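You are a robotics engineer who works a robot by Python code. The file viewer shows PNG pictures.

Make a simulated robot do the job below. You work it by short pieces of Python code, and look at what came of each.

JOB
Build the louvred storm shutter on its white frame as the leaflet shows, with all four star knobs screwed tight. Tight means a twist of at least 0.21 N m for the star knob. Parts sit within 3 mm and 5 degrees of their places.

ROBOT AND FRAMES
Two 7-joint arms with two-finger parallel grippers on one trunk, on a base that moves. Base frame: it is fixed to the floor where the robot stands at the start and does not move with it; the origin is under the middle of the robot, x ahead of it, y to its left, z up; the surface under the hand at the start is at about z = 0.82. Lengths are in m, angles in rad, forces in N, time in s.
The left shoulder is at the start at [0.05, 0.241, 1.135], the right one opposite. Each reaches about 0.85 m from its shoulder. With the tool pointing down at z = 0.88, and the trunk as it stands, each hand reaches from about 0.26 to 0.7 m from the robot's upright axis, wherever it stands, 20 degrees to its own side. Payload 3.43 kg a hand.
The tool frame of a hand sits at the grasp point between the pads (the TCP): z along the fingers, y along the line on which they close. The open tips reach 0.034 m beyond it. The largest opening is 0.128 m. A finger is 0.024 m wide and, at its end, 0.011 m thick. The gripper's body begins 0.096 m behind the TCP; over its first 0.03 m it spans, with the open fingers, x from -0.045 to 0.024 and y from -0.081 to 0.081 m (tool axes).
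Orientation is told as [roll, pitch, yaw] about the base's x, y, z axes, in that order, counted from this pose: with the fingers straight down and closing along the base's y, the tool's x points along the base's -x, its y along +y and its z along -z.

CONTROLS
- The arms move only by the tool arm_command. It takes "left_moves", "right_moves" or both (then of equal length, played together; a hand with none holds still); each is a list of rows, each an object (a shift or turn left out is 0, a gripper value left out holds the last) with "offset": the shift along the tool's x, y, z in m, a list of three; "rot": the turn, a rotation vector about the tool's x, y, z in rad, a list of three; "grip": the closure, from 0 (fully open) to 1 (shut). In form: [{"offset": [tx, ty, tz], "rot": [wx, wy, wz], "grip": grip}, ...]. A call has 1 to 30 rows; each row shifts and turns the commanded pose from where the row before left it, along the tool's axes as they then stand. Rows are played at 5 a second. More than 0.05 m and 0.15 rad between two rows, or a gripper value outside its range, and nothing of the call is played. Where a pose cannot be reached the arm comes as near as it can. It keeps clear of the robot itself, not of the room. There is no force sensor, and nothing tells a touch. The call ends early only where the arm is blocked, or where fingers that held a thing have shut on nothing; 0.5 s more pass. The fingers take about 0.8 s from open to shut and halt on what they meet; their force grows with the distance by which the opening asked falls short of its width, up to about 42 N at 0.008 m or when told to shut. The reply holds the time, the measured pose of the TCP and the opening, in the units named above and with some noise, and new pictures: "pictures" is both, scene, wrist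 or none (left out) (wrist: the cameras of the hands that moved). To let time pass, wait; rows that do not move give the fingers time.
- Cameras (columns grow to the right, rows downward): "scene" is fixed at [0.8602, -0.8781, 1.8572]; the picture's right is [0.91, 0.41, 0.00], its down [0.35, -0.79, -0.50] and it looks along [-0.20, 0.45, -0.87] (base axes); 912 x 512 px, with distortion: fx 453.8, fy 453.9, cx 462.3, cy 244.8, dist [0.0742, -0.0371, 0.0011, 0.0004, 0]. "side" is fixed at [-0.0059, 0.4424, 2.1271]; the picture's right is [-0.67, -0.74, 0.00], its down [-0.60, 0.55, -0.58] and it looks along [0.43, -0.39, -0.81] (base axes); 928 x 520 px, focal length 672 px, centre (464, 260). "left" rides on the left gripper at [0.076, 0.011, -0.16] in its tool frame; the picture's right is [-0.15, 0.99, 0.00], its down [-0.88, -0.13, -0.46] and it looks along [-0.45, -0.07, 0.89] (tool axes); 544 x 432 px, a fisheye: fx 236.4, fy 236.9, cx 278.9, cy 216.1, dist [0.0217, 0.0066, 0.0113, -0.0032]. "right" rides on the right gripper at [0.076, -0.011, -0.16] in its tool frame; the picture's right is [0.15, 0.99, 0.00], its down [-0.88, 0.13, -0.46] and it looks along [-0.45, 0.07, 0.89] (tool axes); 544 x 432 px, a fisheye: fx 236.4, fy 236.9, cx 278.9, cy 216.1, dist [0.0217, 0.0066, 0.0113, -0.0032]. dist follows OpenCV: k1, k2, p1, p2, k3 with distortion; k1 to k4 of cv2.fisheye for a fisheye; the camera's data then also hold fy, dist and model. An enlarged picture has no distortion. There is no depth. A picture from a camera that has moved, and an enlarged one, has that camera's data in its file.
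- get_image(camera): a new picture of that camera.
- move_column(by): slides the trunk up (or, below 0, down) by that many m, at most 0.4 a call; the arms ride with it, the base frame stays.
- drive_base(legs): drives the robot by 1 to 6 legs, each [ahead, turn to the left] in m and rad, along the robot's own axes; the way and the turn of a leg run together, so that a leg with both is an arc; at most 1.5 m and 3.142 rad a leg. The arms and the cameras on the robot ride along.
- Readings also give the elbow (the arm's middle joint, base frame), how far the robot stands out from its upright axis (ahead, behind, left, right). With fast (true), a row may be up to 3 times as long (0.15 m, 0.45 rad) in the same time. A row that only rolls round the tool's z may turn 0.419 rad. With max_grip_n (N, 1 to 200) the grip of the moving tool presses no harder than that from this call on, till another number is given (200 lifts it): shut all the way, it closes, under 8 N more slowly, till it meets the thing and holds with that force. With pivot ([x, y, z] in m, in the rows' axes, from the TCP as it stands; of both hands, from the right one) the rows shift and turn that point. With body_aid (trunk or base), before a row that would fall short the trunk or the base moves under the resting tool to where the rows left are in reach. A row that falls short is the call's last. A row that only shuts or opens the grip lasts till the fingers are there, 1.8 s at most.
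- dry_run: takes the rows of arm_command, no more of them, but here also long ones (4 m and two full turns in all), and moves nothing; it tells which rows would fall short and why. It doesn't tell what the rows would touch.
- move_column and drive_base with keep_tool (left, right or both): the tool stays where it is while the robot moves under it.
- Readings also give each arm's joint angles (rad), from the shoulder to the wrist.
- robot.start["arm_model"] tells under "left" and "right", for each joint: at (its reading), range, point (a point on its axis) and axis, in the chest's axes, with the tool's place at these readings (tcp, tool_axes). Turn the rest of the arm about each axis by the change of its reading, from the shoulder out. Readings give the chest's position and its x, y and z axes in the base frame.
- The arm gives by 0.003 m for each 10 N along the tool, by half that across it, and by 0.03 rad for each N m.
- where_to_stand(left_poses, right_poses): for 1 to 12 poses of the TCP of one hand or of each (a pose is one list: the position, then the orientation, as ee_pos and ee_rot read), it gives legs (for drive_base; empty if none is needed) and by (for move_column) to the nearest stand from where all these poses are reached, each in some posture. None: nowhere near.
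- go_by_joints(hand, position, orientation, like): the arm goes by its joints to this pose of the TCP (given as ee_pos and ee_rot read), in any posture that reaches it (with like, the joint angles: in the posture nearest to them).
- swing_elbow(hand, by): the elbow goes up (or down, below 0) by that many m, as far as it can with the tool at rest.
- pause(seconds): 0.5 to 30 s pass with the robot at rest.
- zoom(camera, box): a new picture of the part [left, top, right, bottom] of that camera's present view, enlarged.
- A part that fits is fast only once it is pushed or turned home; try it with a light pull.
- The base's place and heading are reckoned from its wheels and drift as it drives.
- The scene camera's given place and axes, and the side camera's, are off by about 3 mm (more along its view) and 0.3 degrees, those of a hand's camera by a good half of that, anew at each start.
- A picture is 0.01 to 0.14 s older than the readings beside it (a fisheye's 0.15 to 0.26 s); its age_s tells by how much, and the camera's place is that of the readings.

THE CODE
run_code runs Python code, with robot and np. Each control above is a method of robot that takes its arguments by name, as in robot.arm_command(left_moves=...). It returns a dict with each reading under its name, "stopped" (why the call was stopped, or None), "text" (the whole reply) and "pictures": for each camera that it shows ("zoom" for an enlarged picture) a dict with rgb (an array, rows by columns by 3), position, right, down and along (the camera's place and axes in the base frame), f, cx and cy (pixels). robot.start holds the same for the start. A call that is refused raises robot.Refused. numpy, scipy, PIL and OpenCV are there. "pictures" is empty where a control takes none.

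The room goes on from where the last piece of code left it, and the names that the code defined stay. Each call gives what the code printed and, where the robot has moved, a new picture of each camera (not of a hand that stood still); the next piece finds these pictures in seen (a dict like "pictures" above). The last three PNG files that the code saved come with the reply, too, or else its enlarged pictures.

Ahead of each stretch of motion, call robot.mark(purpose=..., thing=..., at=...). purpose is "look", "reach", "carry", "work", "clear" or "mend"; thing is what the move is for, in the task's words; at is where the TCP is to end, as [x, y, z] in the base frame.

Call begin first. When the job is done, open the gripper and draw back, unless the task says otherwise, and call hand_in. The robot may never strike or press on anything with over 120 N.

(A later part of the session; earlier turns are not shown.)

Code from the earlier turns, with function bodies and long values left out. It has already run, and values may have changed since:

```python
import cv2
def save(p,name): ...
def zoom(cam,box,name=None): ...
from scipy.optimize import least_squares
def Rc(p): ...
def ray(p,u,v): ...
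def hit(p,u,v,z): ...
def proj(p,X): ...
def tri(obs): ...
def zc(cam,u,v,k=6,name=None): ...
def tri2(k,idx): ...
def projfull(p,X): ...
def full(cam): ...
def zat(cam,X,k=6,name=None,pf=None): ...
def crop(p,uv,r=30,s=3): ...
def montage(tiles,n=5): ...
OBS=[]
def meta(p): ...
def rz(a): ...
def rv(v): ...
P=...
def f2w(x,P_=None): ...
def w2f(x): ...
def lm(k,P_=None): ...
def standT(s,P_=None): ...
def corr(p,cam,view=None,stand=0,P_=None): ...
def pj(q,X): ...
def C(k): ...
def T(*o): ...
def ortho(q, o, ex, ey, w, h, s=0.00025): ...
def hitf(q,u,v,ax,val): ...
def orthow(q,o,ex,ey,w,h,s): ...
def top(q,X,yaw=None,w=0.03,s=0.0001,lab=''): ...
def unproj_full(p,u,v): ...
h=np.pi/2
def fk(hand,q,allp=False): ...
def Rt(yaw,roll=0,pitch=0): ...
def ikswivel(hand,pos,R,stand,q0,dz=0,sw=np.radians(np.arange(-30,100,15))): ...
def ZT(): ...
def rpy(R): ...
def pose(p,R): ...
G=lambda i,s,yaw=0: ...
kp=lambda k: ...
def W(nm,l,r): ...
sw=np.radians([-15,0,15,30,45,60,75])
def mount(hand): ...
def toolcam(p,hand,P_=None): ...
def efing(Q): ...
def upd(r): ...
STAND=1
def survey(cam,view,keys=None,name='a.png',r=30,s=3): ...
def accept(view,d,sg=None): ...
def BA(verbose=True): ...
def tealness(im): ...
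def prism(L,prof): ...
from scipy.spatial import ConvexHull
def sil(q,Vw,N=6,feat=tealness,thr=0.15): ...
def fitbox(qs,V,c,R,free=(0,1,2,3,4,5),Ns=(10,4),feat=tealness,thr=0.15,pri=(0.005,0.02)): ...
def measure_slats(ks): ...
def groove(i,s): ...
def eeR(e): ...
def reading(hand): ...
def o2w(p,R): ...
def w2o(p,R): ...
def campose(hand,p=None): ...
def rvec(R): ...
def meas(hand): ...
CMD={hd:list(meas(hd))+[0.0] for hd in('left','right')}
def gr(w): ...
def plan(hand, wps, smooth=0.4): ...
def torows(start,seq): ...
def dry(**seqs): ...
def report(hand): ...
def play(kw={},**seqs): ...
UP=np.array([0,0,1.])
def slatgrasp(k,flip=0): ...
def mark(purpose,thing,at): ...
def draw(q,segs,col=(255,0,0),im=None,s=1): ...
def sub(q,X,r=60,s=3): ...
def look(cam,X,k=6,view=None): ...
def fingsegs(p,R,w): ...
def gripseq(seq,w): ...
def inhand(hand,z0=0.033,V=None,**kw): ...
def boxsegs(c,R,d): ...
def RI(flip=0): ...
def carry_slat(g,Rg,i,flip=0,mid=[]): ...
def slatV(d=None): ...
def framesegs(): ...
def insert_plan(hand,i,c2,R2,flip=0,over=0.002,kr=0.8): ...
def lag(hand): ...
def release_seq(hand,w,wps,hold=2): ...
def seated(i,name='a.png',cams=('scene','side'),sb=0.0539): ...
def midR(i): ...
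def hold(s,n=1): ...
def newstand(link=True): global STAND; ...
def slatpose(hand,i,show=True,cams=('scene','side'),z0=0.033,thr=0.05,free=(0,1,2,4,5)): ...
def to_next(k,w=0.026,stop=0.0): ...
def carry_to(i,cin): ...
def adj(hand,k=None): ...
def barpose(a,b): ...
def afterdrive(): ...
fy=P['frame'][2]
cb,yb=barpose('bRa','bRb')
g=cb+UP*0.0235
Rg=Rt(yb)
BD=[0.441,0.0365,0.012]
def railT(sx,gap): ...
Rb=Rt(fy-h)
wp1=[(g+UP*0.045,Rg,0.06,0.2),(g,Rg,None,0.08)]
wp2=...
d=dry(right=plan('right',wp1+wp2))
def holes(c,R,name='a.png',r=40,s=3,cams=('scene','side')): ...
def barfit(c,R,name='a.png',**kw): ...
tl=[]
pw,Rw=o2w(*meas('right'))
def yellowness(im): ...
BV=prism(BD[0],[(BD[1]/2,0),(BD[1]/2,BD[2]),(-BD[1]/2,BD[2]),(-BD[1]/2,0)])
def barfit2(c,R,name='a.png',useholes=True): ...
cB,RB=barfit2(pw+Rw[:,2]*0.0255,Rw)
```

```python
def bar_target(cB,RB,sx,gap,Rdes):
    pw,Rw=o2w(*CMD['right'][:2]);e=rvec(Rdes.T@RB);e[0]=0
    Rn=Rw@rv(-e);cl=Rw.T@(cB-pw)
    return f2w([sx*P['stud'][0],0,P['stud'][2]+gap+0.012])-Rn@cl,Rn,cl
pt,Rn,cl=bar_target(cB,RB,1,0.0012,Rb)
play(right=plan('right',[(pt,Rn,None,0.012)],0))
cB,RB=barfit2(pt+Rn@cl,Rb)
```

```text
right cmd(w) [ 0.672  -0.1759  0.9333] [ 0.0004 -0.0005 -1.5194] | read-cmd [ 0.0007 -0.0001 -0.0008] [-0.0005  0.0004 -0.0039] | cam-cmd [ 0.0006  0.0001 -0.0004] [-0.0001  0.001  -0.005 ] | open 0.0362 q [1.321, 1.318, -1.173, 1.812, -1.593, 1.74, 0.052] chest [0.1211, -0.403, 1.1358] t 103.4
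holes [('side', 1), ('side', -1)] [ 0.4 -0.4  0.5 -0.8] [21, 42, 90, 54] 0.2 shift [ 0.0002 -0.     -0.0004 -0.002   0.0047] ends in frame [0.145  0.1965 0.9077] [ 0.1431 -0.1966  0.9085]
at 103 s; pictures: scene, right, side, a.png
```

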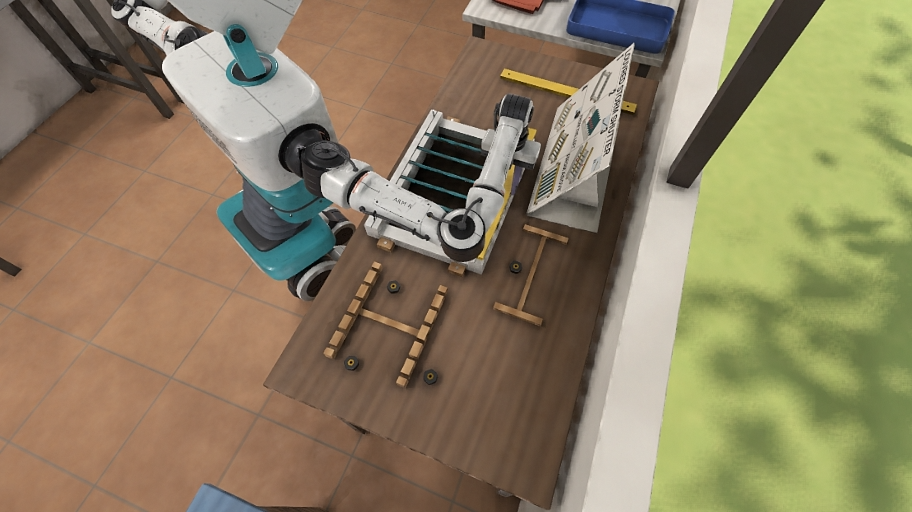

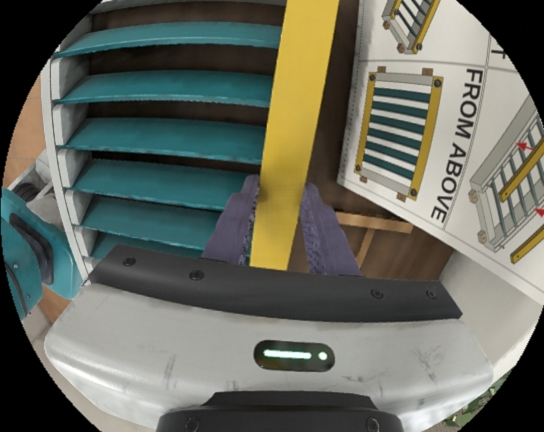

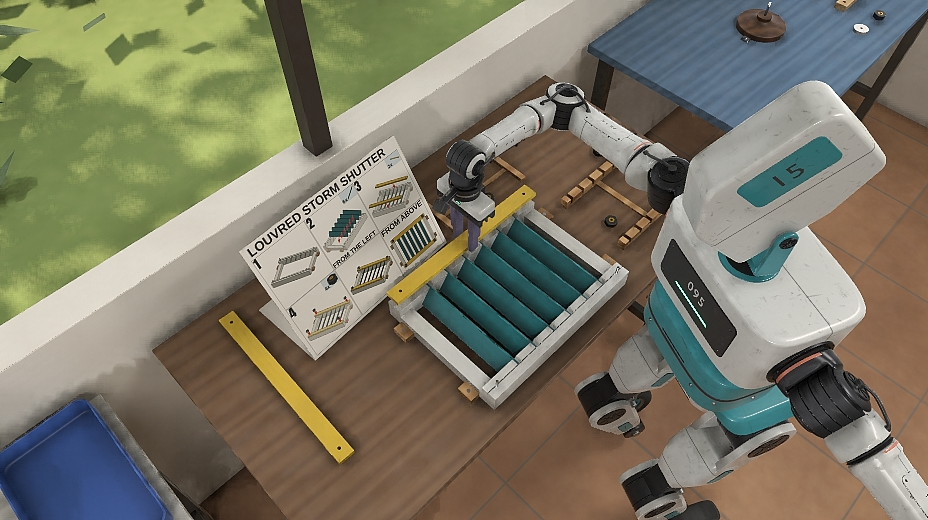

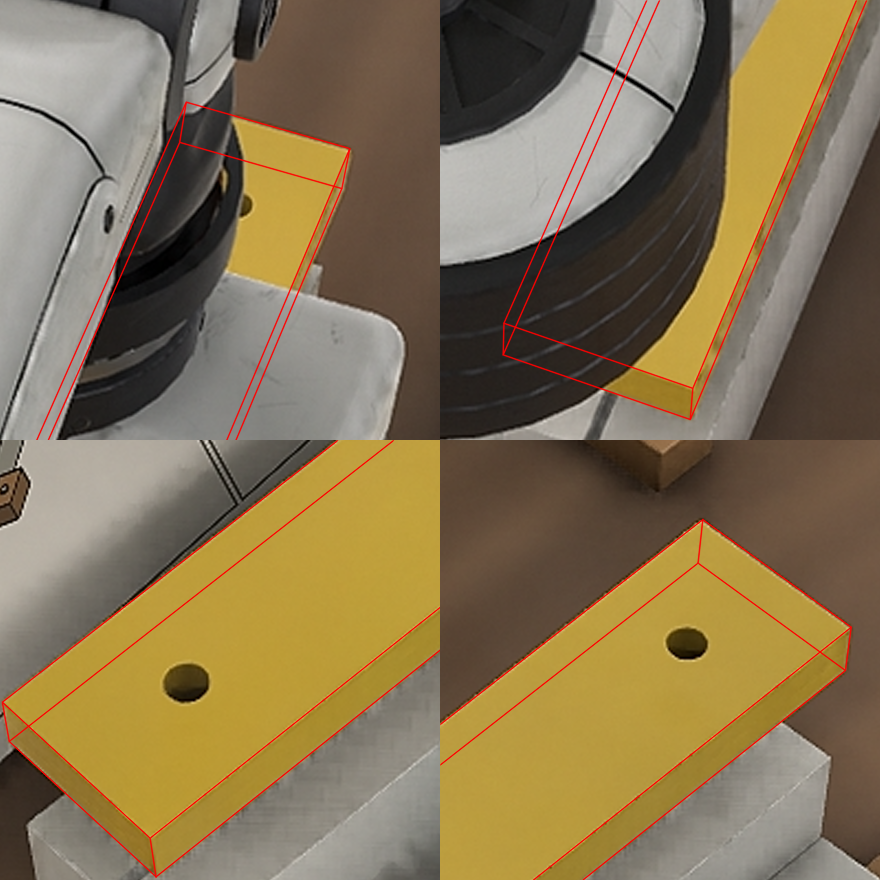

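```python
pt,Rn,cl=bar_target(cB,RB,1,0.0005,Rb)
play(right=plan('right',[(pt,Rn,None,0.01,0.03),(pt-UP*0.005,Rn,None,0.01)],0));print(lag('right'))
cB,RB=barfit2(pt-UP*0.005+Rn@cl,Rb)
zs=[(cB+RB[:,0]*0.1966*s_)[2]-0.012-P['stud'][2] for s_ in(1,-1)];print(zs)
if max(zs)<-0.0028:
    pe=pt-UP*(0.0005+0.0241+0.001)
    play(right=plan('right',[(pe,Rn,None,0.035)],0.2));print(lag('right'))
    cB,RB=barfit2(pe+UP*0.001+Rn@cl,Rb,useholes=False);print(ZT()+0.012)
```

```text
right cmd(w) [ 0.6718 -0.1759  0.928 ] [ 0.0004  0.0015 -1.5147] | read-cmd [-0.0005  0.     -0.0009] [-0.0026  0.0003 -0.0036] | cam-cmd [ 0.0009 -0.0001  0.0011] [-0.002   0.0005  0.0001] | open 0.0362 q [1.311, 1.318, -1.176, 1.813, -1.599, 1.726, 0.045] chest [0.1211, -0.4031, 1.1358] t 104.4
(array([-0.    ,  0.0002, -0.0001]), array([ 0.0005, -0.0022,  0.0018]))
holes [('side', 1), ('side', -1)] [-0.1 -0.5  0.4 -0.9] [25, 45, 88, 57] 0.21 shift [-0.0002  0.0004  0.0002 -0.0019 -0.0035] ends in frame [0.1429 0.197  0.9027] [ 0.1443 -0.1961  0.9034]
[np.float64(-0.004623842025513136), np.float64(-0.0038885718254200174)]
right cmd(w) [ 0.6718 -0.1759  0.9074] [ 0.0004  0.0015 -1.5147] | read-cmd [ 0.0003 -0.0004  0.0006] [-0.0006  0.0004 -0.0036] | cam-cmd [0.0001 0.0003 0.0005] [-0.0017  0.0008 -0.0033] | open 0.0362 q [1.271, 1.321, -1.194, 1.819, -1.62, 1.674, 0.044] chest [0.1209, -0.4032, 1.1358] t 105.5
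(array([-0.    ,  0.0002, -0.0006]), array([ 0.0007, -0.0011,  0.0034]))
holes [] [] [24, 49, 78, 63] 0.33 shift [-0.0003  0.0009  0.0004  0.     -0.0035] ends in frame [0.1429 0.1974 0.8836] [ 0.1443 -0.1957  0.8835]
0.8831857524575433
at 105 s; pictures: scene, right, side, a.png
```

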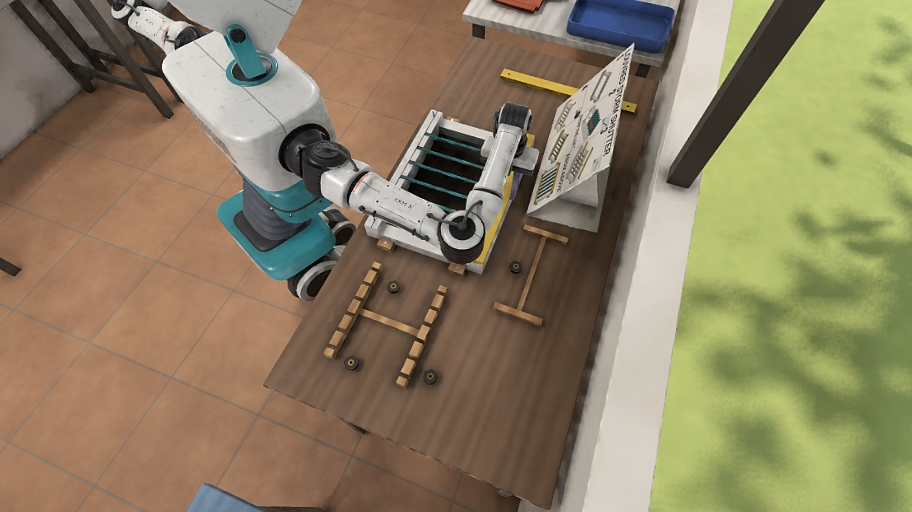

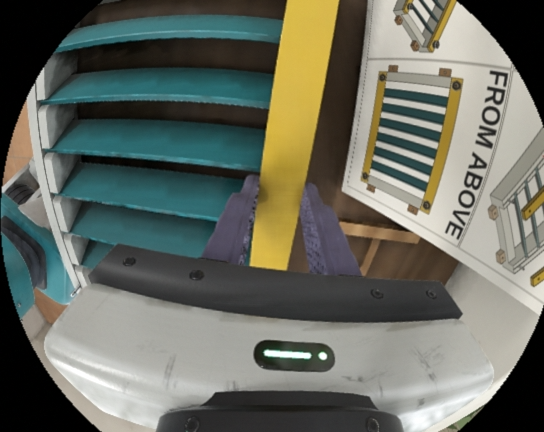

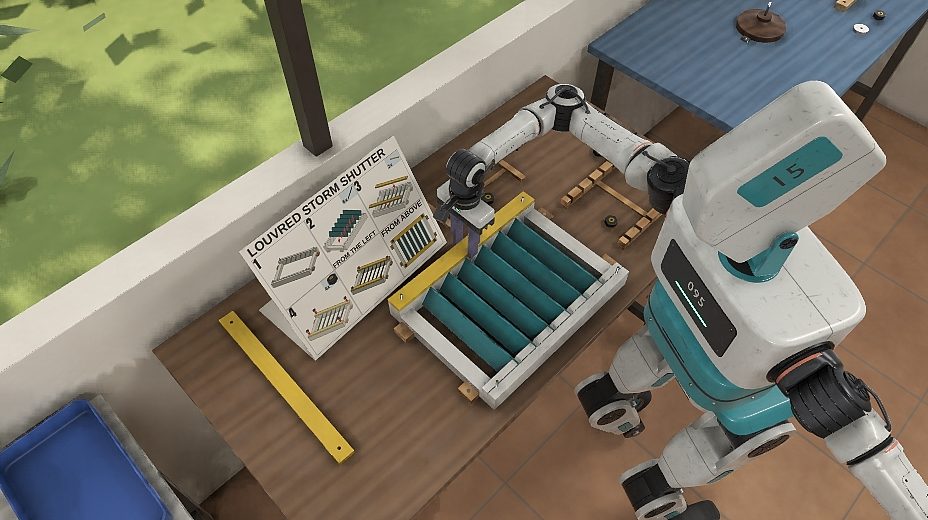

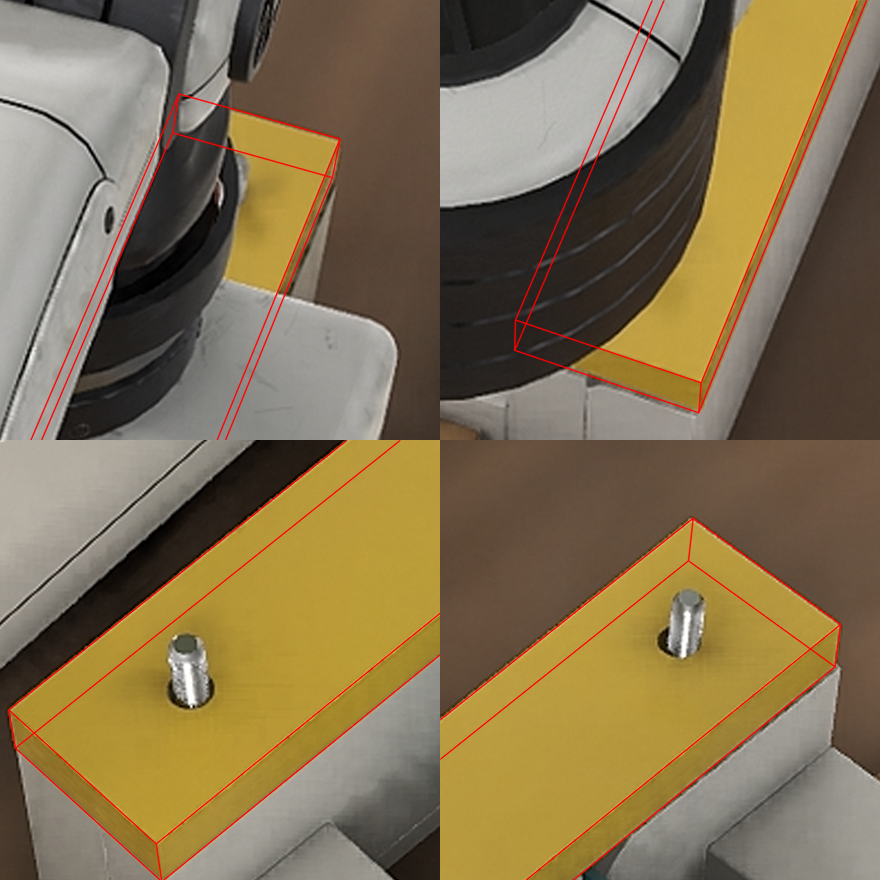

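```python
pw,Rw=o2w(*CMD['right'][:2]);up1=pw+[-0.03,0.0,0.065]
sq=release_seq('right',0.06,[(pw+UP*0.025,Rw,None,0.1),(up1,Rt(-1.15),None,0.15)],2)
d=dry(right=sq);print(d);assert 'every' in d
mark('clear','yellow bar',up1)
play(right=sq)
cb,yb=barpose('bLa','bLb');g=cb+UP*0.0235
mark('reach','yellow bar',g)
r=upd(robot.drive_base(legs=[[0,0.415],[0.22,0]]));print(r['text'])
afterdrive()
survey('right','right8',['clNL','clFL','studNL','studFL','bLa','bLb','clNR','studNR'],name='a.png',r=60,s=1.5);
```

```text
every row is in reach
right cmd(w) [ 0.6418 -0.1759  0.9724] [ 0.    0.   -1.15] | read-cmd [0.0002 0.001  0.0011] [0.0036 0.0017 0.0027] | cam-cmd [0.0017 0.0009 0.0012] [0.0035 0.0013 0.0021] | open 0.0601 q [1.379, 1.285, -1.107, 1.885, -1.536, 1.85, -0.211] chest [0.121, -0.4031, 1.1358] t 108.0
time: 111.2
left_ee_pos: [-0.4062, 0.0769, 0.9893]
left_ee_rot: [-0.002, 0.002, 2.021]
left_opening: 0.0586
left_joint angles: [2.243, 1.799, -1.819, 1.993, 1.609, -2.004, 0.632]
left_elbow: [-0.4356, -0.1973, 1.0985]
right_ee_pos: [0.4842, 0.2369, 0.9719]
right_ee_rot: [-0.001, 0.002, -0.727]
right_opening: 0.0601
right_joint angles: [1.379, 1.285, -1.107, 1.885, -1.536, 1.85, -0.211]
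right_elbow: [0.6379, -0.0071, 1.1255]
trunk travel left (down, up): [-0.307, 0.094]
robot x, y, heading: [0.1128, -0.1873, 1.609]
stands out: [0.471, 0.28, 0.602, 0.599]
chest position: [0.1124, -0.1843, 1.137]
chest axes: [[-0.0405, 0.9992, -0.0001], [-0.9992, -0.0405, 0.0], [0.0, 0.0001, 1.0]]
at 111 s; pictures: scene, right, left, side, a.png
```

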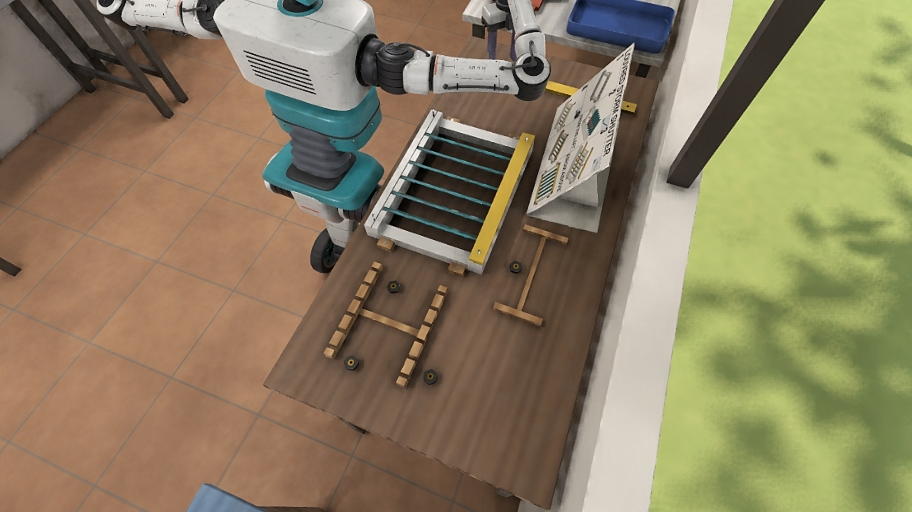

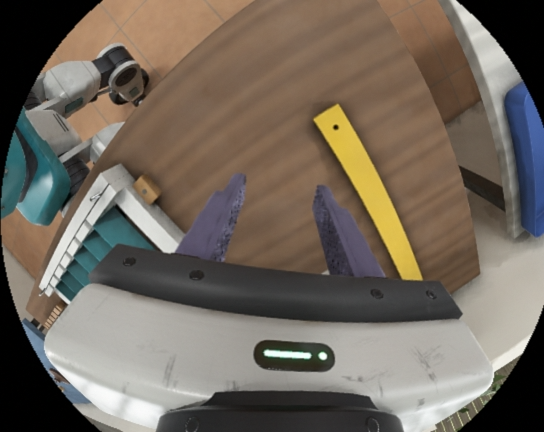

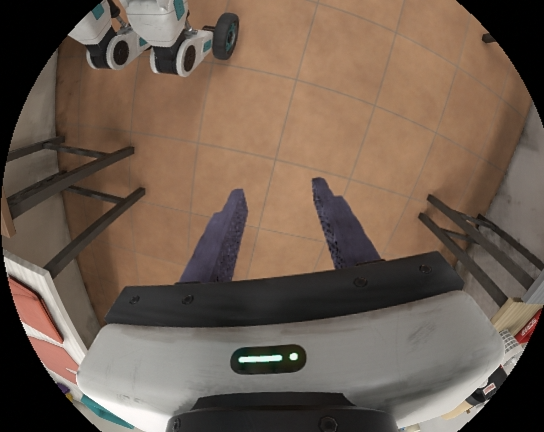

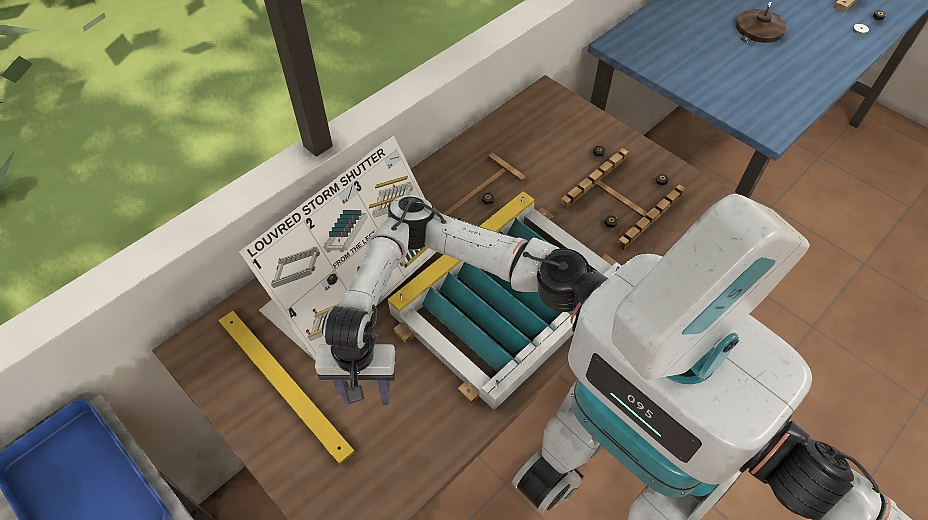

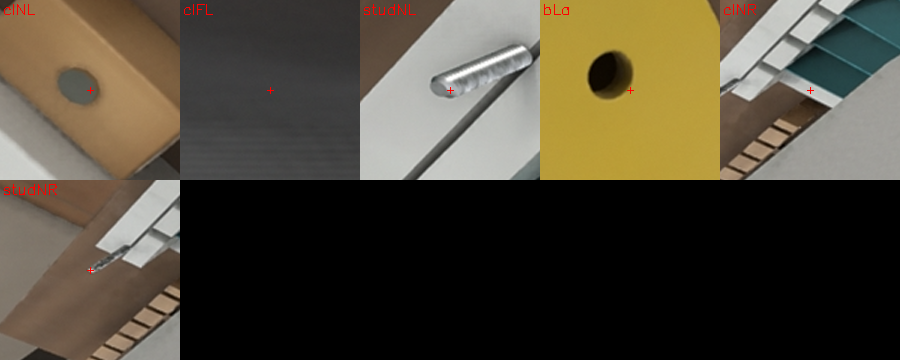

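```python
def register(view,sp=(0.02,0.02,0.03)):
    O=[o for o in OBS if o['view']==view];sk='stand%d'%O[0]['stand'];x0=P[sk].copy()
    def res(x):
        Q=dict(P);Q[sk]=x[:3];Q['v_'+view]=x[3:]
        return np.concatenate([(pj(corr(o['p'],o['cam'],view,o['stand'],Q),lm(o['key']))-o['uv'])/o['s'] for o in O]+[(x[:3]-x0)/sp,x[3:]/np.array([.0006]*3+[.0015]*3)])
    s=least_squares(res,np.r_[x0,np.zeros(6)],x_scale=1e-3);P[sk]=s.x[:3];P['v_'+view]=s.x[3:]
    print('stand',s.x[:3],'view',s.x[3:],'res',s.fun[:2*len(O)].round(1))
accept('right8',{'clNL':(78.5,86),'studNL':(438,88.5),'bLa':(610.5,75),'studNR':(91.5,270)},0.9);register('right8')
Rg=Rt(yb)
wp1=[(g+UP*0.05,Rg,0.06,0.2),(g,Rg,None,0.08)]
RC_=Rt(fy-h+0.59)
wp2=[(g+UP*0.02,Rg,None,0.07),(g+UP*0.07+[-0.04,0.01,0],Rg,None,0.15),(np.array([0.47,0.31,0.96]),Rt(-0.05),None,0.2),(np.array([0.30,0.18,0.96]),RC_,None,0.2)]
d=dry(right=plan('right',wp1+wp2));print(d);assert 'every' in d
# leaflet clearance of the bar along the carry
lf=np.array([[0.696,0.2353,0.82],[0.8444,0.2495,1.087],[0.8862,0.2587,0.82],[0.7442,-0.1778,0.82],[0.8941,-0.1635,1.08],[0.9325,-0.1525,0.82]]);LH=ConvexHull(lf).equations
def clear(seq,pts):
    m=1
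    for p,R,_ in seq:
        pw,Rw=o2w(p,R);X=pts@Rw.T+pw;m=min(m,(X@LH[:,:3].T+LH[:,3]).max(1).min())
    return m
barpts=np.array([[x,y,0.037] for x in np.linspace(-0.221,0.221,30) for y in(-0.019,0.019)])
bodypts=np.array([[x,y,z] for x in(-0.045,0,0.024) for y in(-0.09,0.09) for z in(-0.096,-0.14)]+[[0.1,0,-0.16]])
sq=plan('right',wp1+wp2);print(clear(sq[len(plan('right',wp1)):],barpts),clear(sq,bodypts))
mark('reach','yellow bar',g)
play(right=gripseq(plan('right',wp1),0))
cB,RB=barfit2(cb,Rg)
```

```text
stand [ 0.0108  0.0011 -0.0136] view [ 0.      0.0001 -0.0003 -0.0005 -0.0006 -0.0003] res [-1.1  0.3  0.8 -0.2  0.3 -0.1 -0.3  0.3]
every row is in reach
0.04430006825180011 0.02637142804020523
right cmd(w) [0.6965 0.3204 0.8544] [0.     0.     0.0224] | read-cmd [0.0004 0.0008 0.0014] [-0.003  -0.0001  0.001 ] | cam-cmd [0.0016 0.0011 0.0023] [-0.0017  0.0007  0.0009] | open 0.0363 q [1.246, 1.114, -1.169, 0.949, -1.751, 1.578, -1.759] chest [0.1124, -0.1838, 1.137] t 114.5
holes [('scene', -1), ('side', 1)] [ 0.2  0.3  0.7 -1.7] [22, 30, 66, 21] 0.18 shift [ 0.0001  0.0008  0.0003  0.0007 -0.0011] ends in frame [-0.0044  0.4997  0.8313] [0.3886 0.4901 0.8311]
at 115 s; pictures: scene, right, side, a.png
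```

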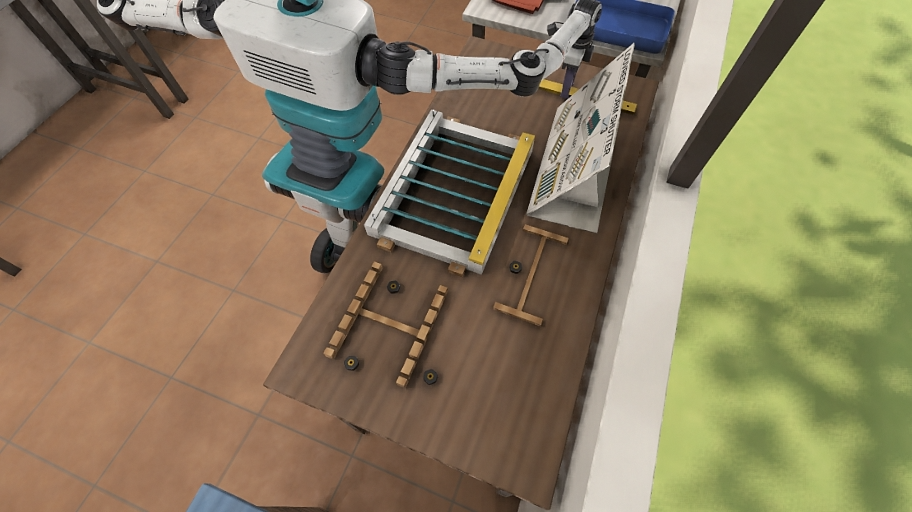

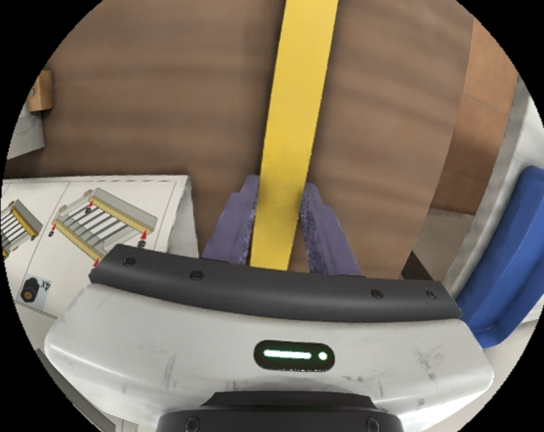

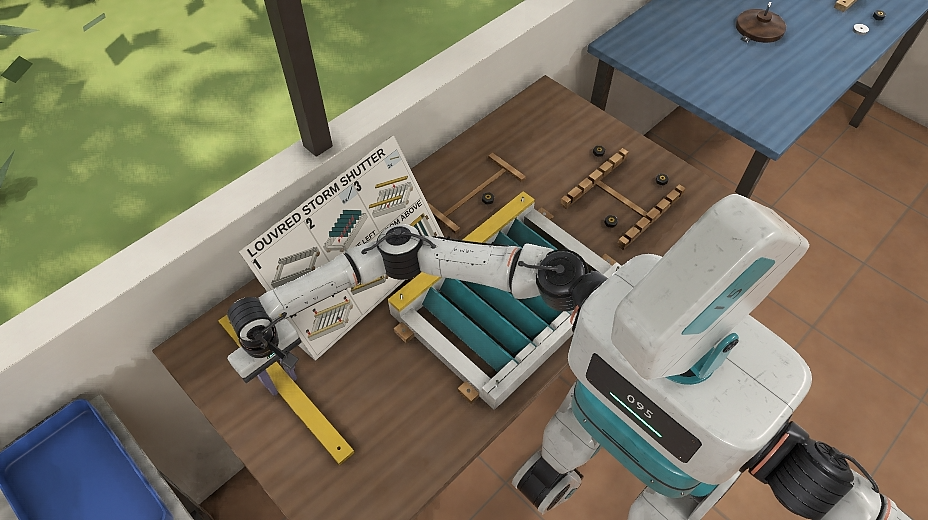

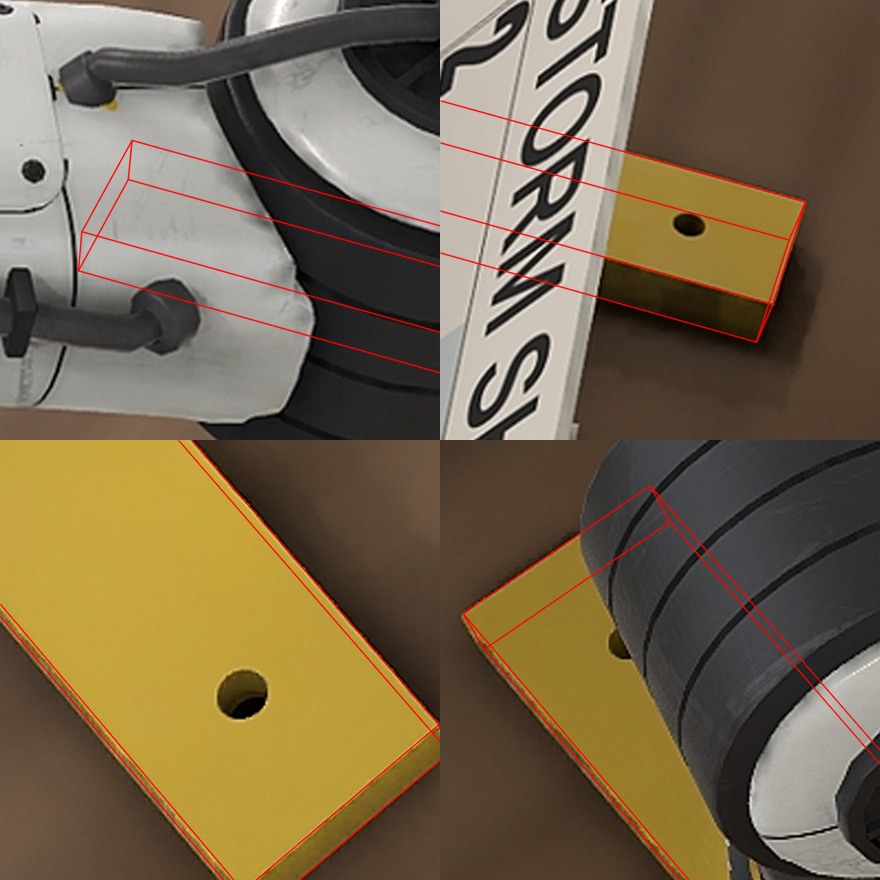

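```python
st=(0.1286,-0.383,np.radians(57.7))
for nm,pos,R_ in [('near',railT(-1,0.02),Rb),('nearlow',railT(-1,-0.024),Rb),('FL',lm('studFL')+UP*0.05,Rb),('NL',lm('studNL')+UP*0.03,Rb),('FR',lm('studFR')+UP*0.03,Rb),('k4',lm('k4')+UP*0.02,Rb),('k3',lm('k3')+UP*0.02,Rb),('k1',lm('k1')+UP*0.02,Rb)]:
    print(nm,ikswivel('right',pos,R_,st,[1.2,1.4,-1.1,1.6,-1.6,1.7,0.0],sw=sw))
adj('right')
pw,Rw=o2w(*CMD['right'][:2]);wp2[0]=(pw+UP*0.02,Rw,None,0.07)
mark('carry','yellow bar',railT(-1,-0.024))
play(right=plan('right',wp2))
```

```text
near [(-15, 0.13, 6), (0, 0.21, 4), (15, 0.21, 4), (30, 0.21, 4), (45, 0.21, 4), (60, 0.14, 3), (75, -0.0, 3)]
nearlow [(-15, 0.18, 6), (0, 0.2, 4), (15, 0.2, 4), (30, 0.2, 4), (45, 0.2, 4), (60, 0.1, 3), (75, -0.03, 3)]
FL [(-15, 0.26, 6), (0, 0.36, 6), (15, 0.46, 6), (30, 0.44, 3), (45, 0.17, 3), (60, -0.08, 3), (75, -0.33, 3)]
NL [(-15, 0.22, 6), (0, 0.4, 6), (15, 0.57, 6), (30, 0.53, 2), (45, 0.36, 3), (60, 0.17, 3), (75, -0.01, 3)]
FR [(-15, 0.17, 6), (0, 0.4, 6), (15, 0.41, 4), (30, 0.41, 4), (45, 0.29, 2), (60, 0.1, 2), (75, -0.09, 2)]
k4 [(-15, -0.56, 2), (0, -0.54, 2), (15, -0.5, 2), (30, -0.44, 2), (45, -0.35, 2), (60, -0.25, 2), (75, -0.14, 2)]
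k3 [(-15, 0.06, 2), (0, 0.09, 2), (15, 0.12, 2), (30, 0.14, 2), (45, 0.17, 2), (60, 0.18, 2), (75, 0.19, 2)]
k1 [(-15, 0.3, 6), (0, 0.5, 6), (15, -0.41, 3), (30, 0.67, 2), (45, 0.47, 2), (60, 0.29, 2), (75, 0.11, 2)]
adj [ 0.0009  0.0008  0.0016 -0.0015  0.0002  0.0006]
right cmd(w) [0.3  0.18 0.96] [ 0.      0.     -0.9331] | read-cmd [-0.001   0.0009 -0.0035] [ 0.0004 -0.0022  0.0004] | cam-cmd [ 0.0009  0.0007 -0.0016] [ 0.0012 -0.0035  0.0023] | open 0.0363 q [1.511, 0.862, -1.29, 2.176, -1.468, 1.791, 0.709] chest [0.1115, -0.1838, 1.1349] t 118.4
at 118 s; pictures: scene, right, side
```

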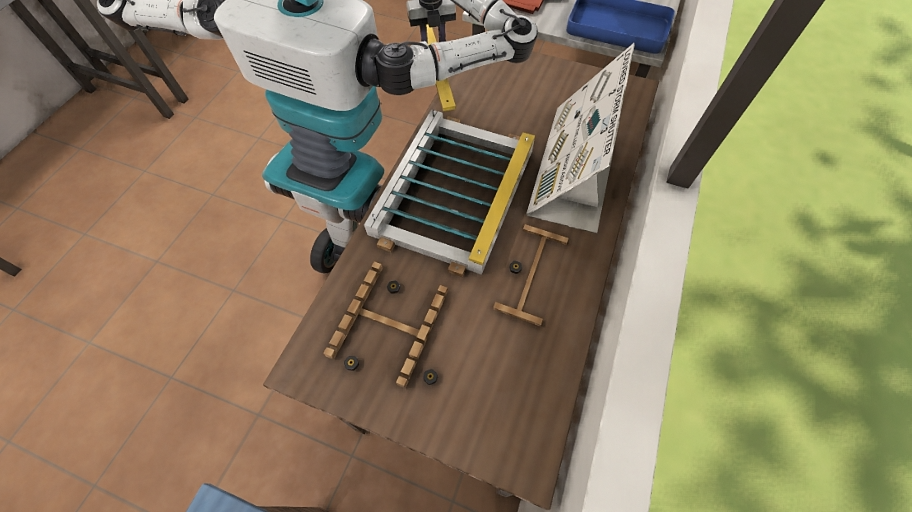

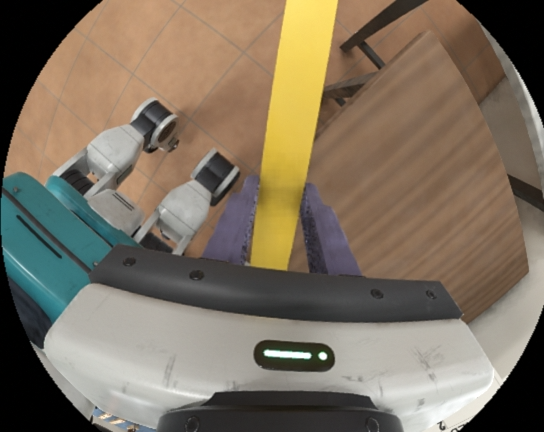

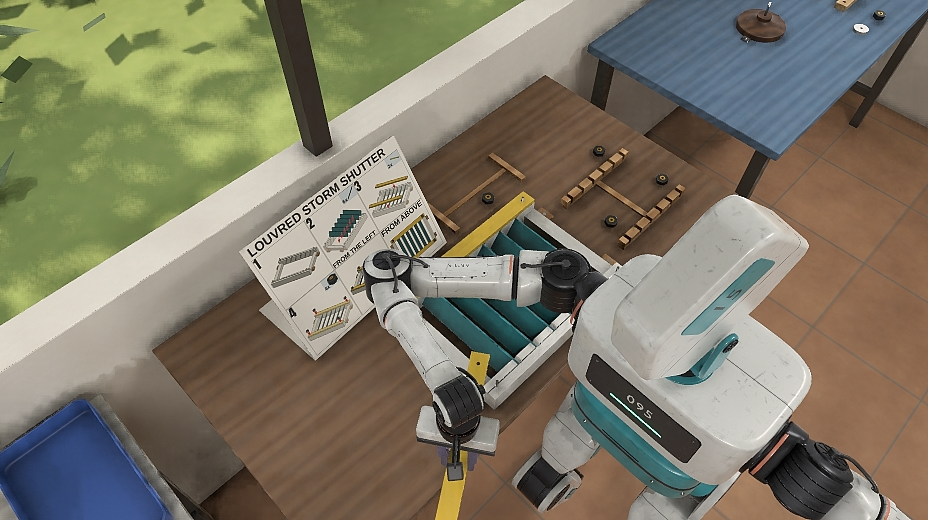

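```python
r=upd(robot.drive_base(legs=[[-0.19,0],[0,-0.635]]));print(r['text'])
afterdrive()
pw,Rw=o2w(*meas('right'));print(pw,rpy(Rw))
survey('right','right9',['clNL','clFL','studNL','studFL','clNR','studNR','clFR','studFR','k1','k2'],name='b.png',r=60,s=1.5)
o=holes(pw+Rw[:,2]*0.0255,Rw,'a.png');print(list(o))
```

```text
time: 122.0
left_ee_pos: [-0.136, 0.1523, 0.9905]
left_ee_rot: [-0.002, 0.001, 1.373]
left_opening: 0.0586
left_joint angles: [2.241, 1.798, -1.815, 1.993, 1.613, -2.005, 0.632]
left_elbow: [-0.3239, -0.0437, 1.096]
right_ee_pos: [0.478, -0.1807, 0.9568]
right_ee_rot: [0.002, 0.001, -1.568]
right_opening: 0.0363
right_joint angles: [1.51, 0.866, -1.288, 2.178, -1.471, 1.787, 0.705]
right_elbow: [0.653, -0.4128, 1.1258]
trunk travel left (down, up): [-0.306, 0.095]
robot x, y, heading: [0.1201, -0.372, 0.962]
stands out: [0.438, 0.28, 0.602, 0.53]
chest position: [0.1202, -0.3679, 1.1349]
chest axes: [[0.5709, 0.821, -0.0001], [-0.821, 0.5709, 0.0001], [0.0001, 0.0, 1.0]]
[ 0.4891 -0.1845  0.9574] [ 0.002   0.0033 -1.5802]
[('side', 1), ('side', -1)]
at 122 s; pictures: scene, right, left, side, b.png, a.png
```

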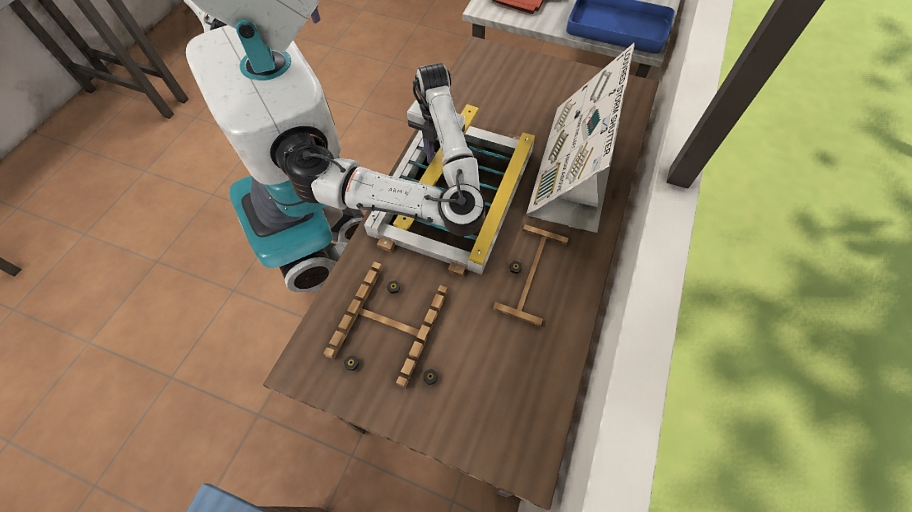

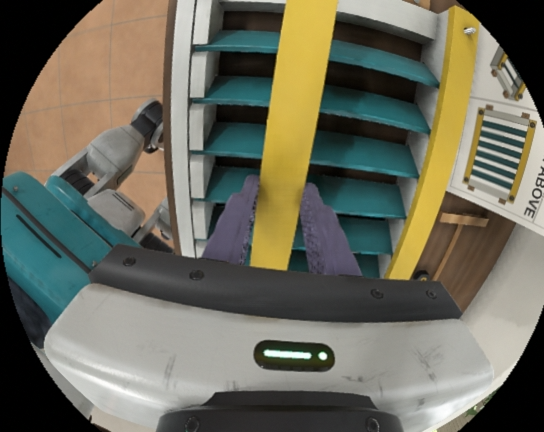

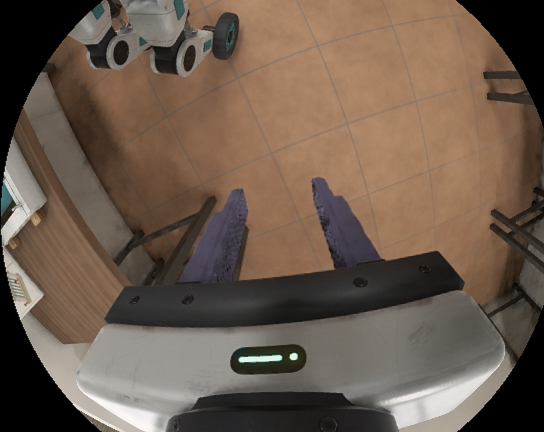

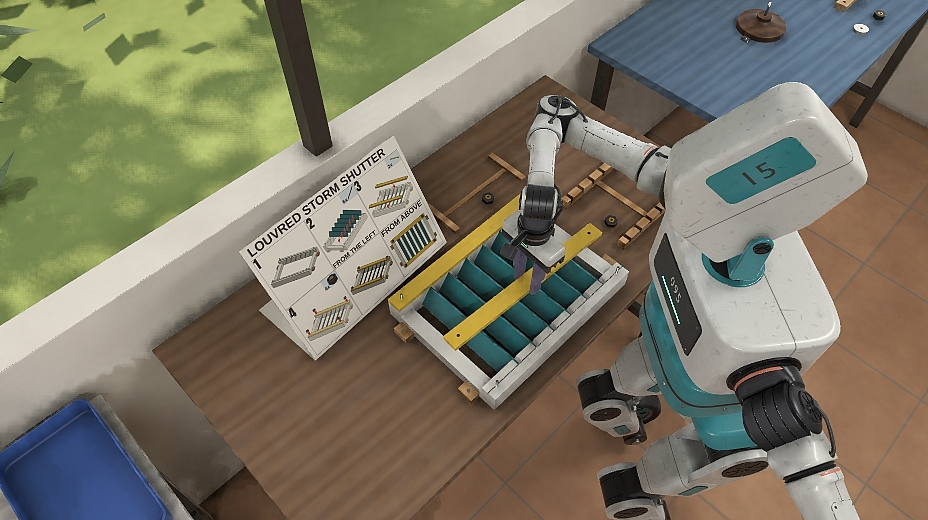

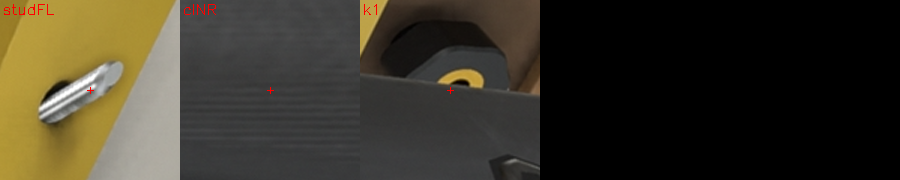

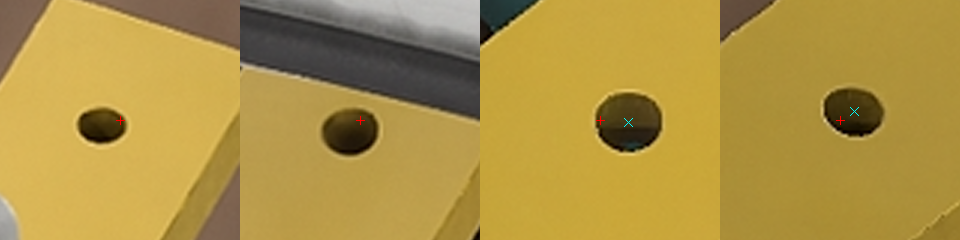

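```python
def holes(c,R,name='a.png',r=40,s=3,cams=('scene','side')):
    tl=[];out={}
    for cam in cams:
        for sx in(1,-1):
            X=c+R[:,0]*P['stud'][1]*sx;q=look(cam,X);uv=pj(q,X)
            im=crop(q,uv,r,1).astype(np.float32);Y=im[...,0]+im[...,1];yel=((im[...,0]-im[...,2])/(im[...,0]+im[...,2]+5)>0.27)&(im[...,1]>0.75*im[...,0])&(Y>180)
            t=crop(q,uv,r,s);cv2.drawMarker(t,(r*s,r*s),(255,0,0),0,8)
            if yel.mean()>0.2:
                m=(Y<0.85*np.median(Y[yel]))|~yel;nl,lab,stt,cen=cv2.connectedComponentsWithStats(cv2.morphologyEx(m.astype(np.uint8),cv2.MORPH_CLOSE,np.ones((3,3))))
                for j in range(1,nl):
                    x,y,w,hh,a=stt[j]
                    if 60<a<700 and x>0 and y>0 and x+w<2*r and y+hh<2*r and a>0.6*w*hh:
                        out[cam,sx]=(q,cen[j]-r+uv);cv2.drawMarker(t,tuple((cen[j]*s).round().astype(int).tolist()),(0,255,255),1,8)
            tl.append(t)
    if name: save(montage(tl,4),name)
    return out
cB,RB=barfit2(pw+Rw[:,2]*0.0255+[-0.002,-0.0015,0],Rw,None)
dx=cB-(pw+Rw[:,2]*0.0255);print(dx);P['stand%d'%STAND][:2]+=dx[:2]
pt,Rn,cl=bar_target(cB,RB,-1,0.004,Rb)
sq=plan('right',[(pt+UP*0.012,Rn,None,0.14),(pt,Rn,None,0.05)]);d=dry(right=sq+[(sq[-1][0]-UP*0.03,)+sq[-1][1:]]);print(d);assert 'every' in d
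play(right=hold(sq));adj('right')
cB,RB=barfit2(pt+Rn@cl,Rb)
```

```text
holes [('scene', 1), ('scene', -1), ('side', 1), ('side', -1)] [-0.3 -0.   0.4  1.   0.1 -0.6  0.1 -0.4] [47, 37, 92, 68] 0.25 shift [ 0.0008 -0.0008  0.     -0.     -0.005 ] ends in frame [-0.0303  0.1939  0.9326] [-0.0508 -0.1987  0.9313]
[-0.0012 -0.0023  0.    ]
every row is in reach
right cmd(w) [ 0.3846 -0.1892  0.9367] [ 0.002  -0.     -1.5281] | read-cmd [ 0.0015  0.0002 -0.0002] [-0.0031  0.0029 -0.0036] | cam-cmd [ 0.0001 -0.0002 -0.0006] [-0.003   0.0025 -0.0053] | open 0.0363 q [1.491, 0.597, -1.346, 2.302, -1.496, 1.749, 1.045] chest [0.1201, -0.3678, 1.1349] t 123.6
adj [ 0.0007  0.     -0.0004 -0.002   0.0017 -0.0028]
holes [('scene', -1), ('side', 1), ('side', -1)] [ 0.1 -0.5  0.1 -0.6  0.5 -0.9] [22, 49, 100, 43] 0.32 shift [-0.0007 -0.0011  0.0001 -0.0035  0.0041] ends in frame [-0.1438  0.1955  0.9107] [-0.1454 -0.1976  0.9121]
at 124 s; pictures: scene, right, side, a.png
```

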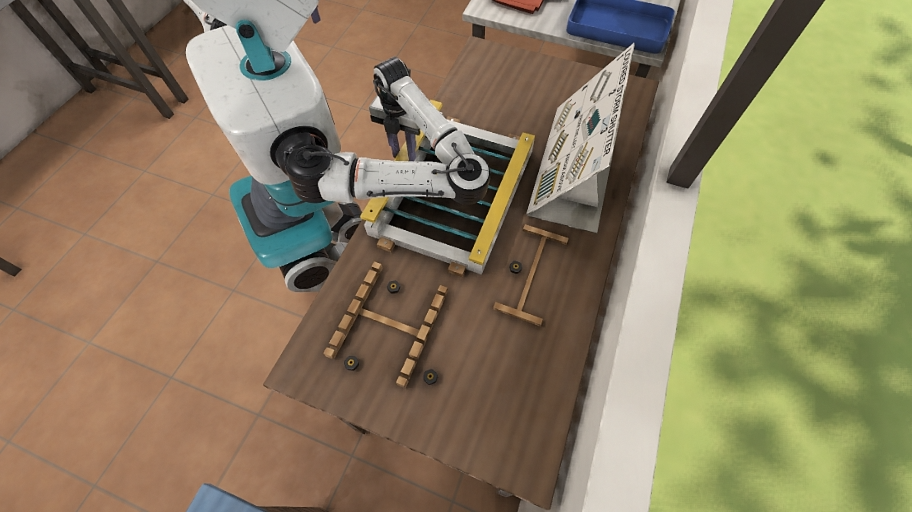

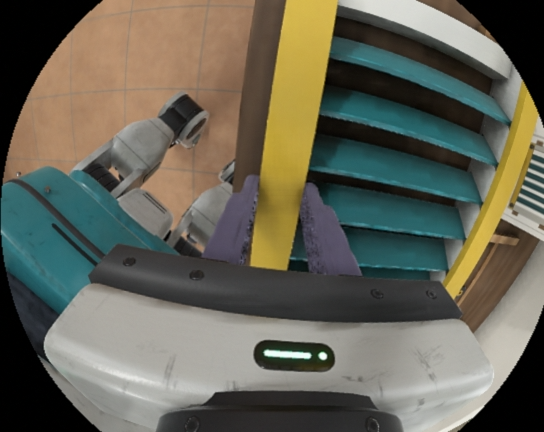

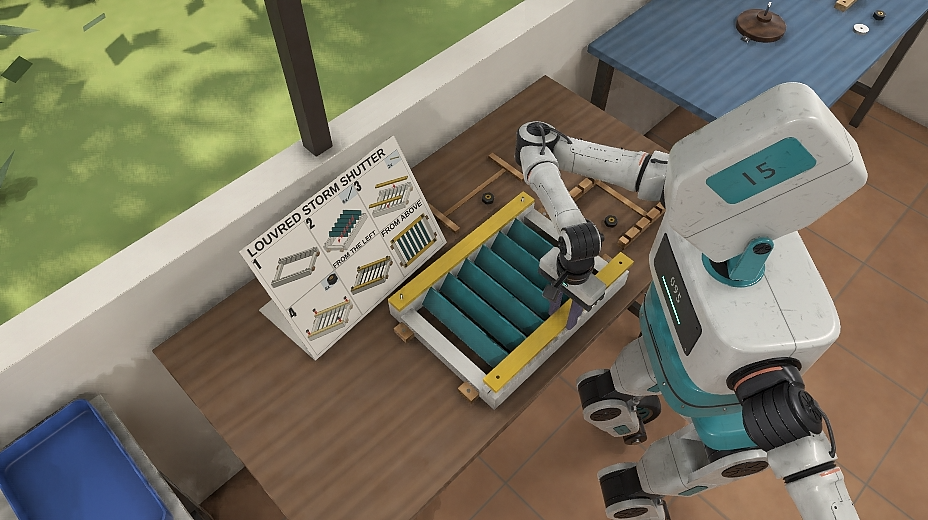

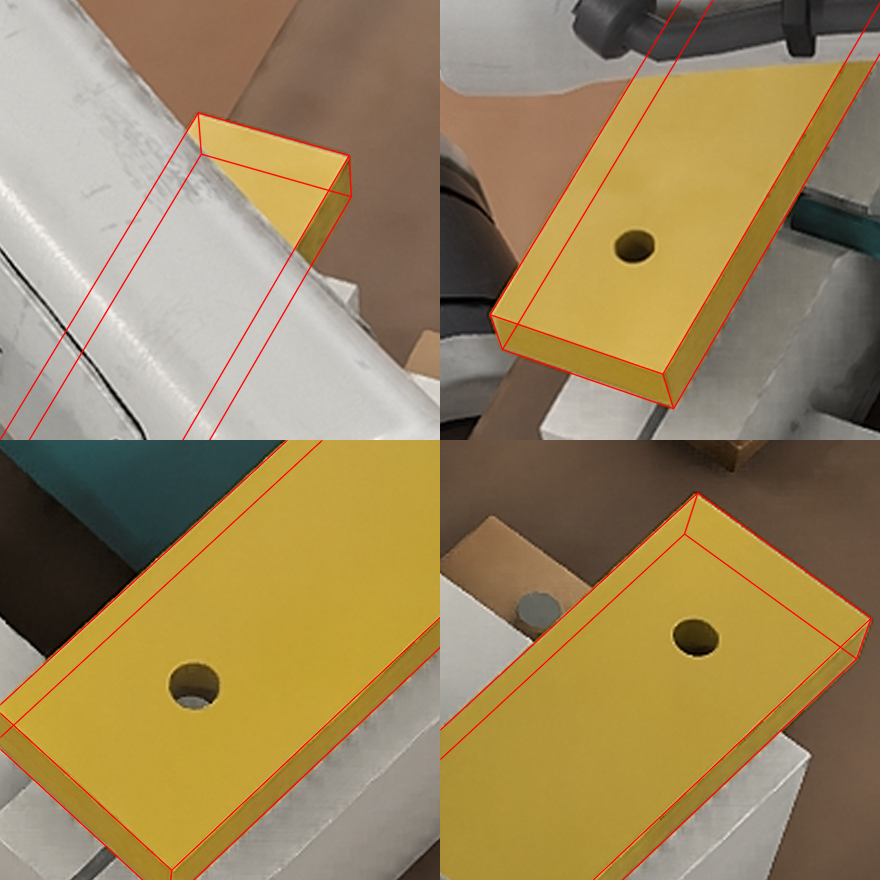

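```python
pt,Rn,cl=bar_target(cB,RB,-1,0.002,Rb)
play(right=plan('right',[(pt,Rn,None,0.012,0.04),(pt-UP*0.006,Rn,None,0.009)],0));print(lag('right'))
cB,RB=barfit2(pt-UP*0.006+Rn@cl,Rb)
zs=[(cB+RB[:,0]*0.1966*s_)[2]-0.012-P['stud'][2] for s_ in(1,-1)];print(zs)
if max(zs)<-0.0022:
    pe=pt-UP*(0.002+0.0241+0.001)
    play(right=plan('right',[(pe,Rn,None,0.035)],0.2));print(lag('right'))
    cB,RB=barfit2(pe+UP*0.001+Rn@cl,Rb,useholes=False);print(ZT()+0.012)
tl=[]
for k in['k1','k2','k3','k4']:
    tl.append(top(look('scene',lm(k)),lm(k),0,0.045,0.00015,k))
for k in['k1','k2','k3','k4']:
    tl.append(sub(look('side',lm(k)),lm(k)-UP*0.008,50,3)['rgb'])
save(montage(tl,4),'b.png')
```

```text
right cmd(w) [ 0.3859 -0.1883  0.9282] [ 0.0002  0.0016 -1.5268] | read-cmd [-0.0012  0.0004 -0.0012] [ 0.0025 -0.0016 -0.0008] | cam-cmd [-0.0002 -0.0003 -0.0007] [ 0.0031 -0.001  -0.0007] | open 0.0363 q [1.475, 0.6, -1.361, 2.309, -1.531, 1.738, 1.037] chest [0.1202, -0.3678, 1.1349] t 125.1
(array([ 0.0001, -0.0007,  0.001 ]), array([-0.0015,  0.0027,  0.0008]))
holes [('scene', -1), ('side', 1), ('side', -1)] [-0.9  0.7 -0.1 -0.4  0.  -0.8] [17, 54, 95, 42] 0.34 shift [ 0.0006  0.0007 -0.0003  0.0042 -0.0005] ends in frame [-0.1433  0.1972  0.9038] [-0.1431 -0.1959  0.9022]
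[np.float64(-0.0034464865531174116), np.float64(-0.005097089657800868)]
right cmd(w) [ 0.3859 -0.1883  0.9071] [ 0.0002  0.0016 -1.5268] | read-cmd [-0.0006 -0.0009  0.001 ] [-0.0016 -0.0009 -0.0008] | cam-cmd [-0.001  -0.001   0.0021] [ 0.0012 -0.0007  0.0008] | open 0.0363 q [1.435, 0.607, -1.4, 2.313, -1.593, 1.716, 1.03] chest [0.12, -0.3681, 1.1351] t 126.0
(array([-0.0009, -0.0009, -0.0016]), array([-0.0007, -0.0002,  0.    ]))
holes [] [] [22, 57, 95, 43] 0.35 shift [ 0.0005 -0.0005  0.0002 -0.0003 -0.0012] ends in frame [-0.1436  0.196   0.8833] [-0.1431 -0.1971  0.8834]
0.8831857524575433
at 126 s; pictures: scene, right, side, a.png, b.png
```

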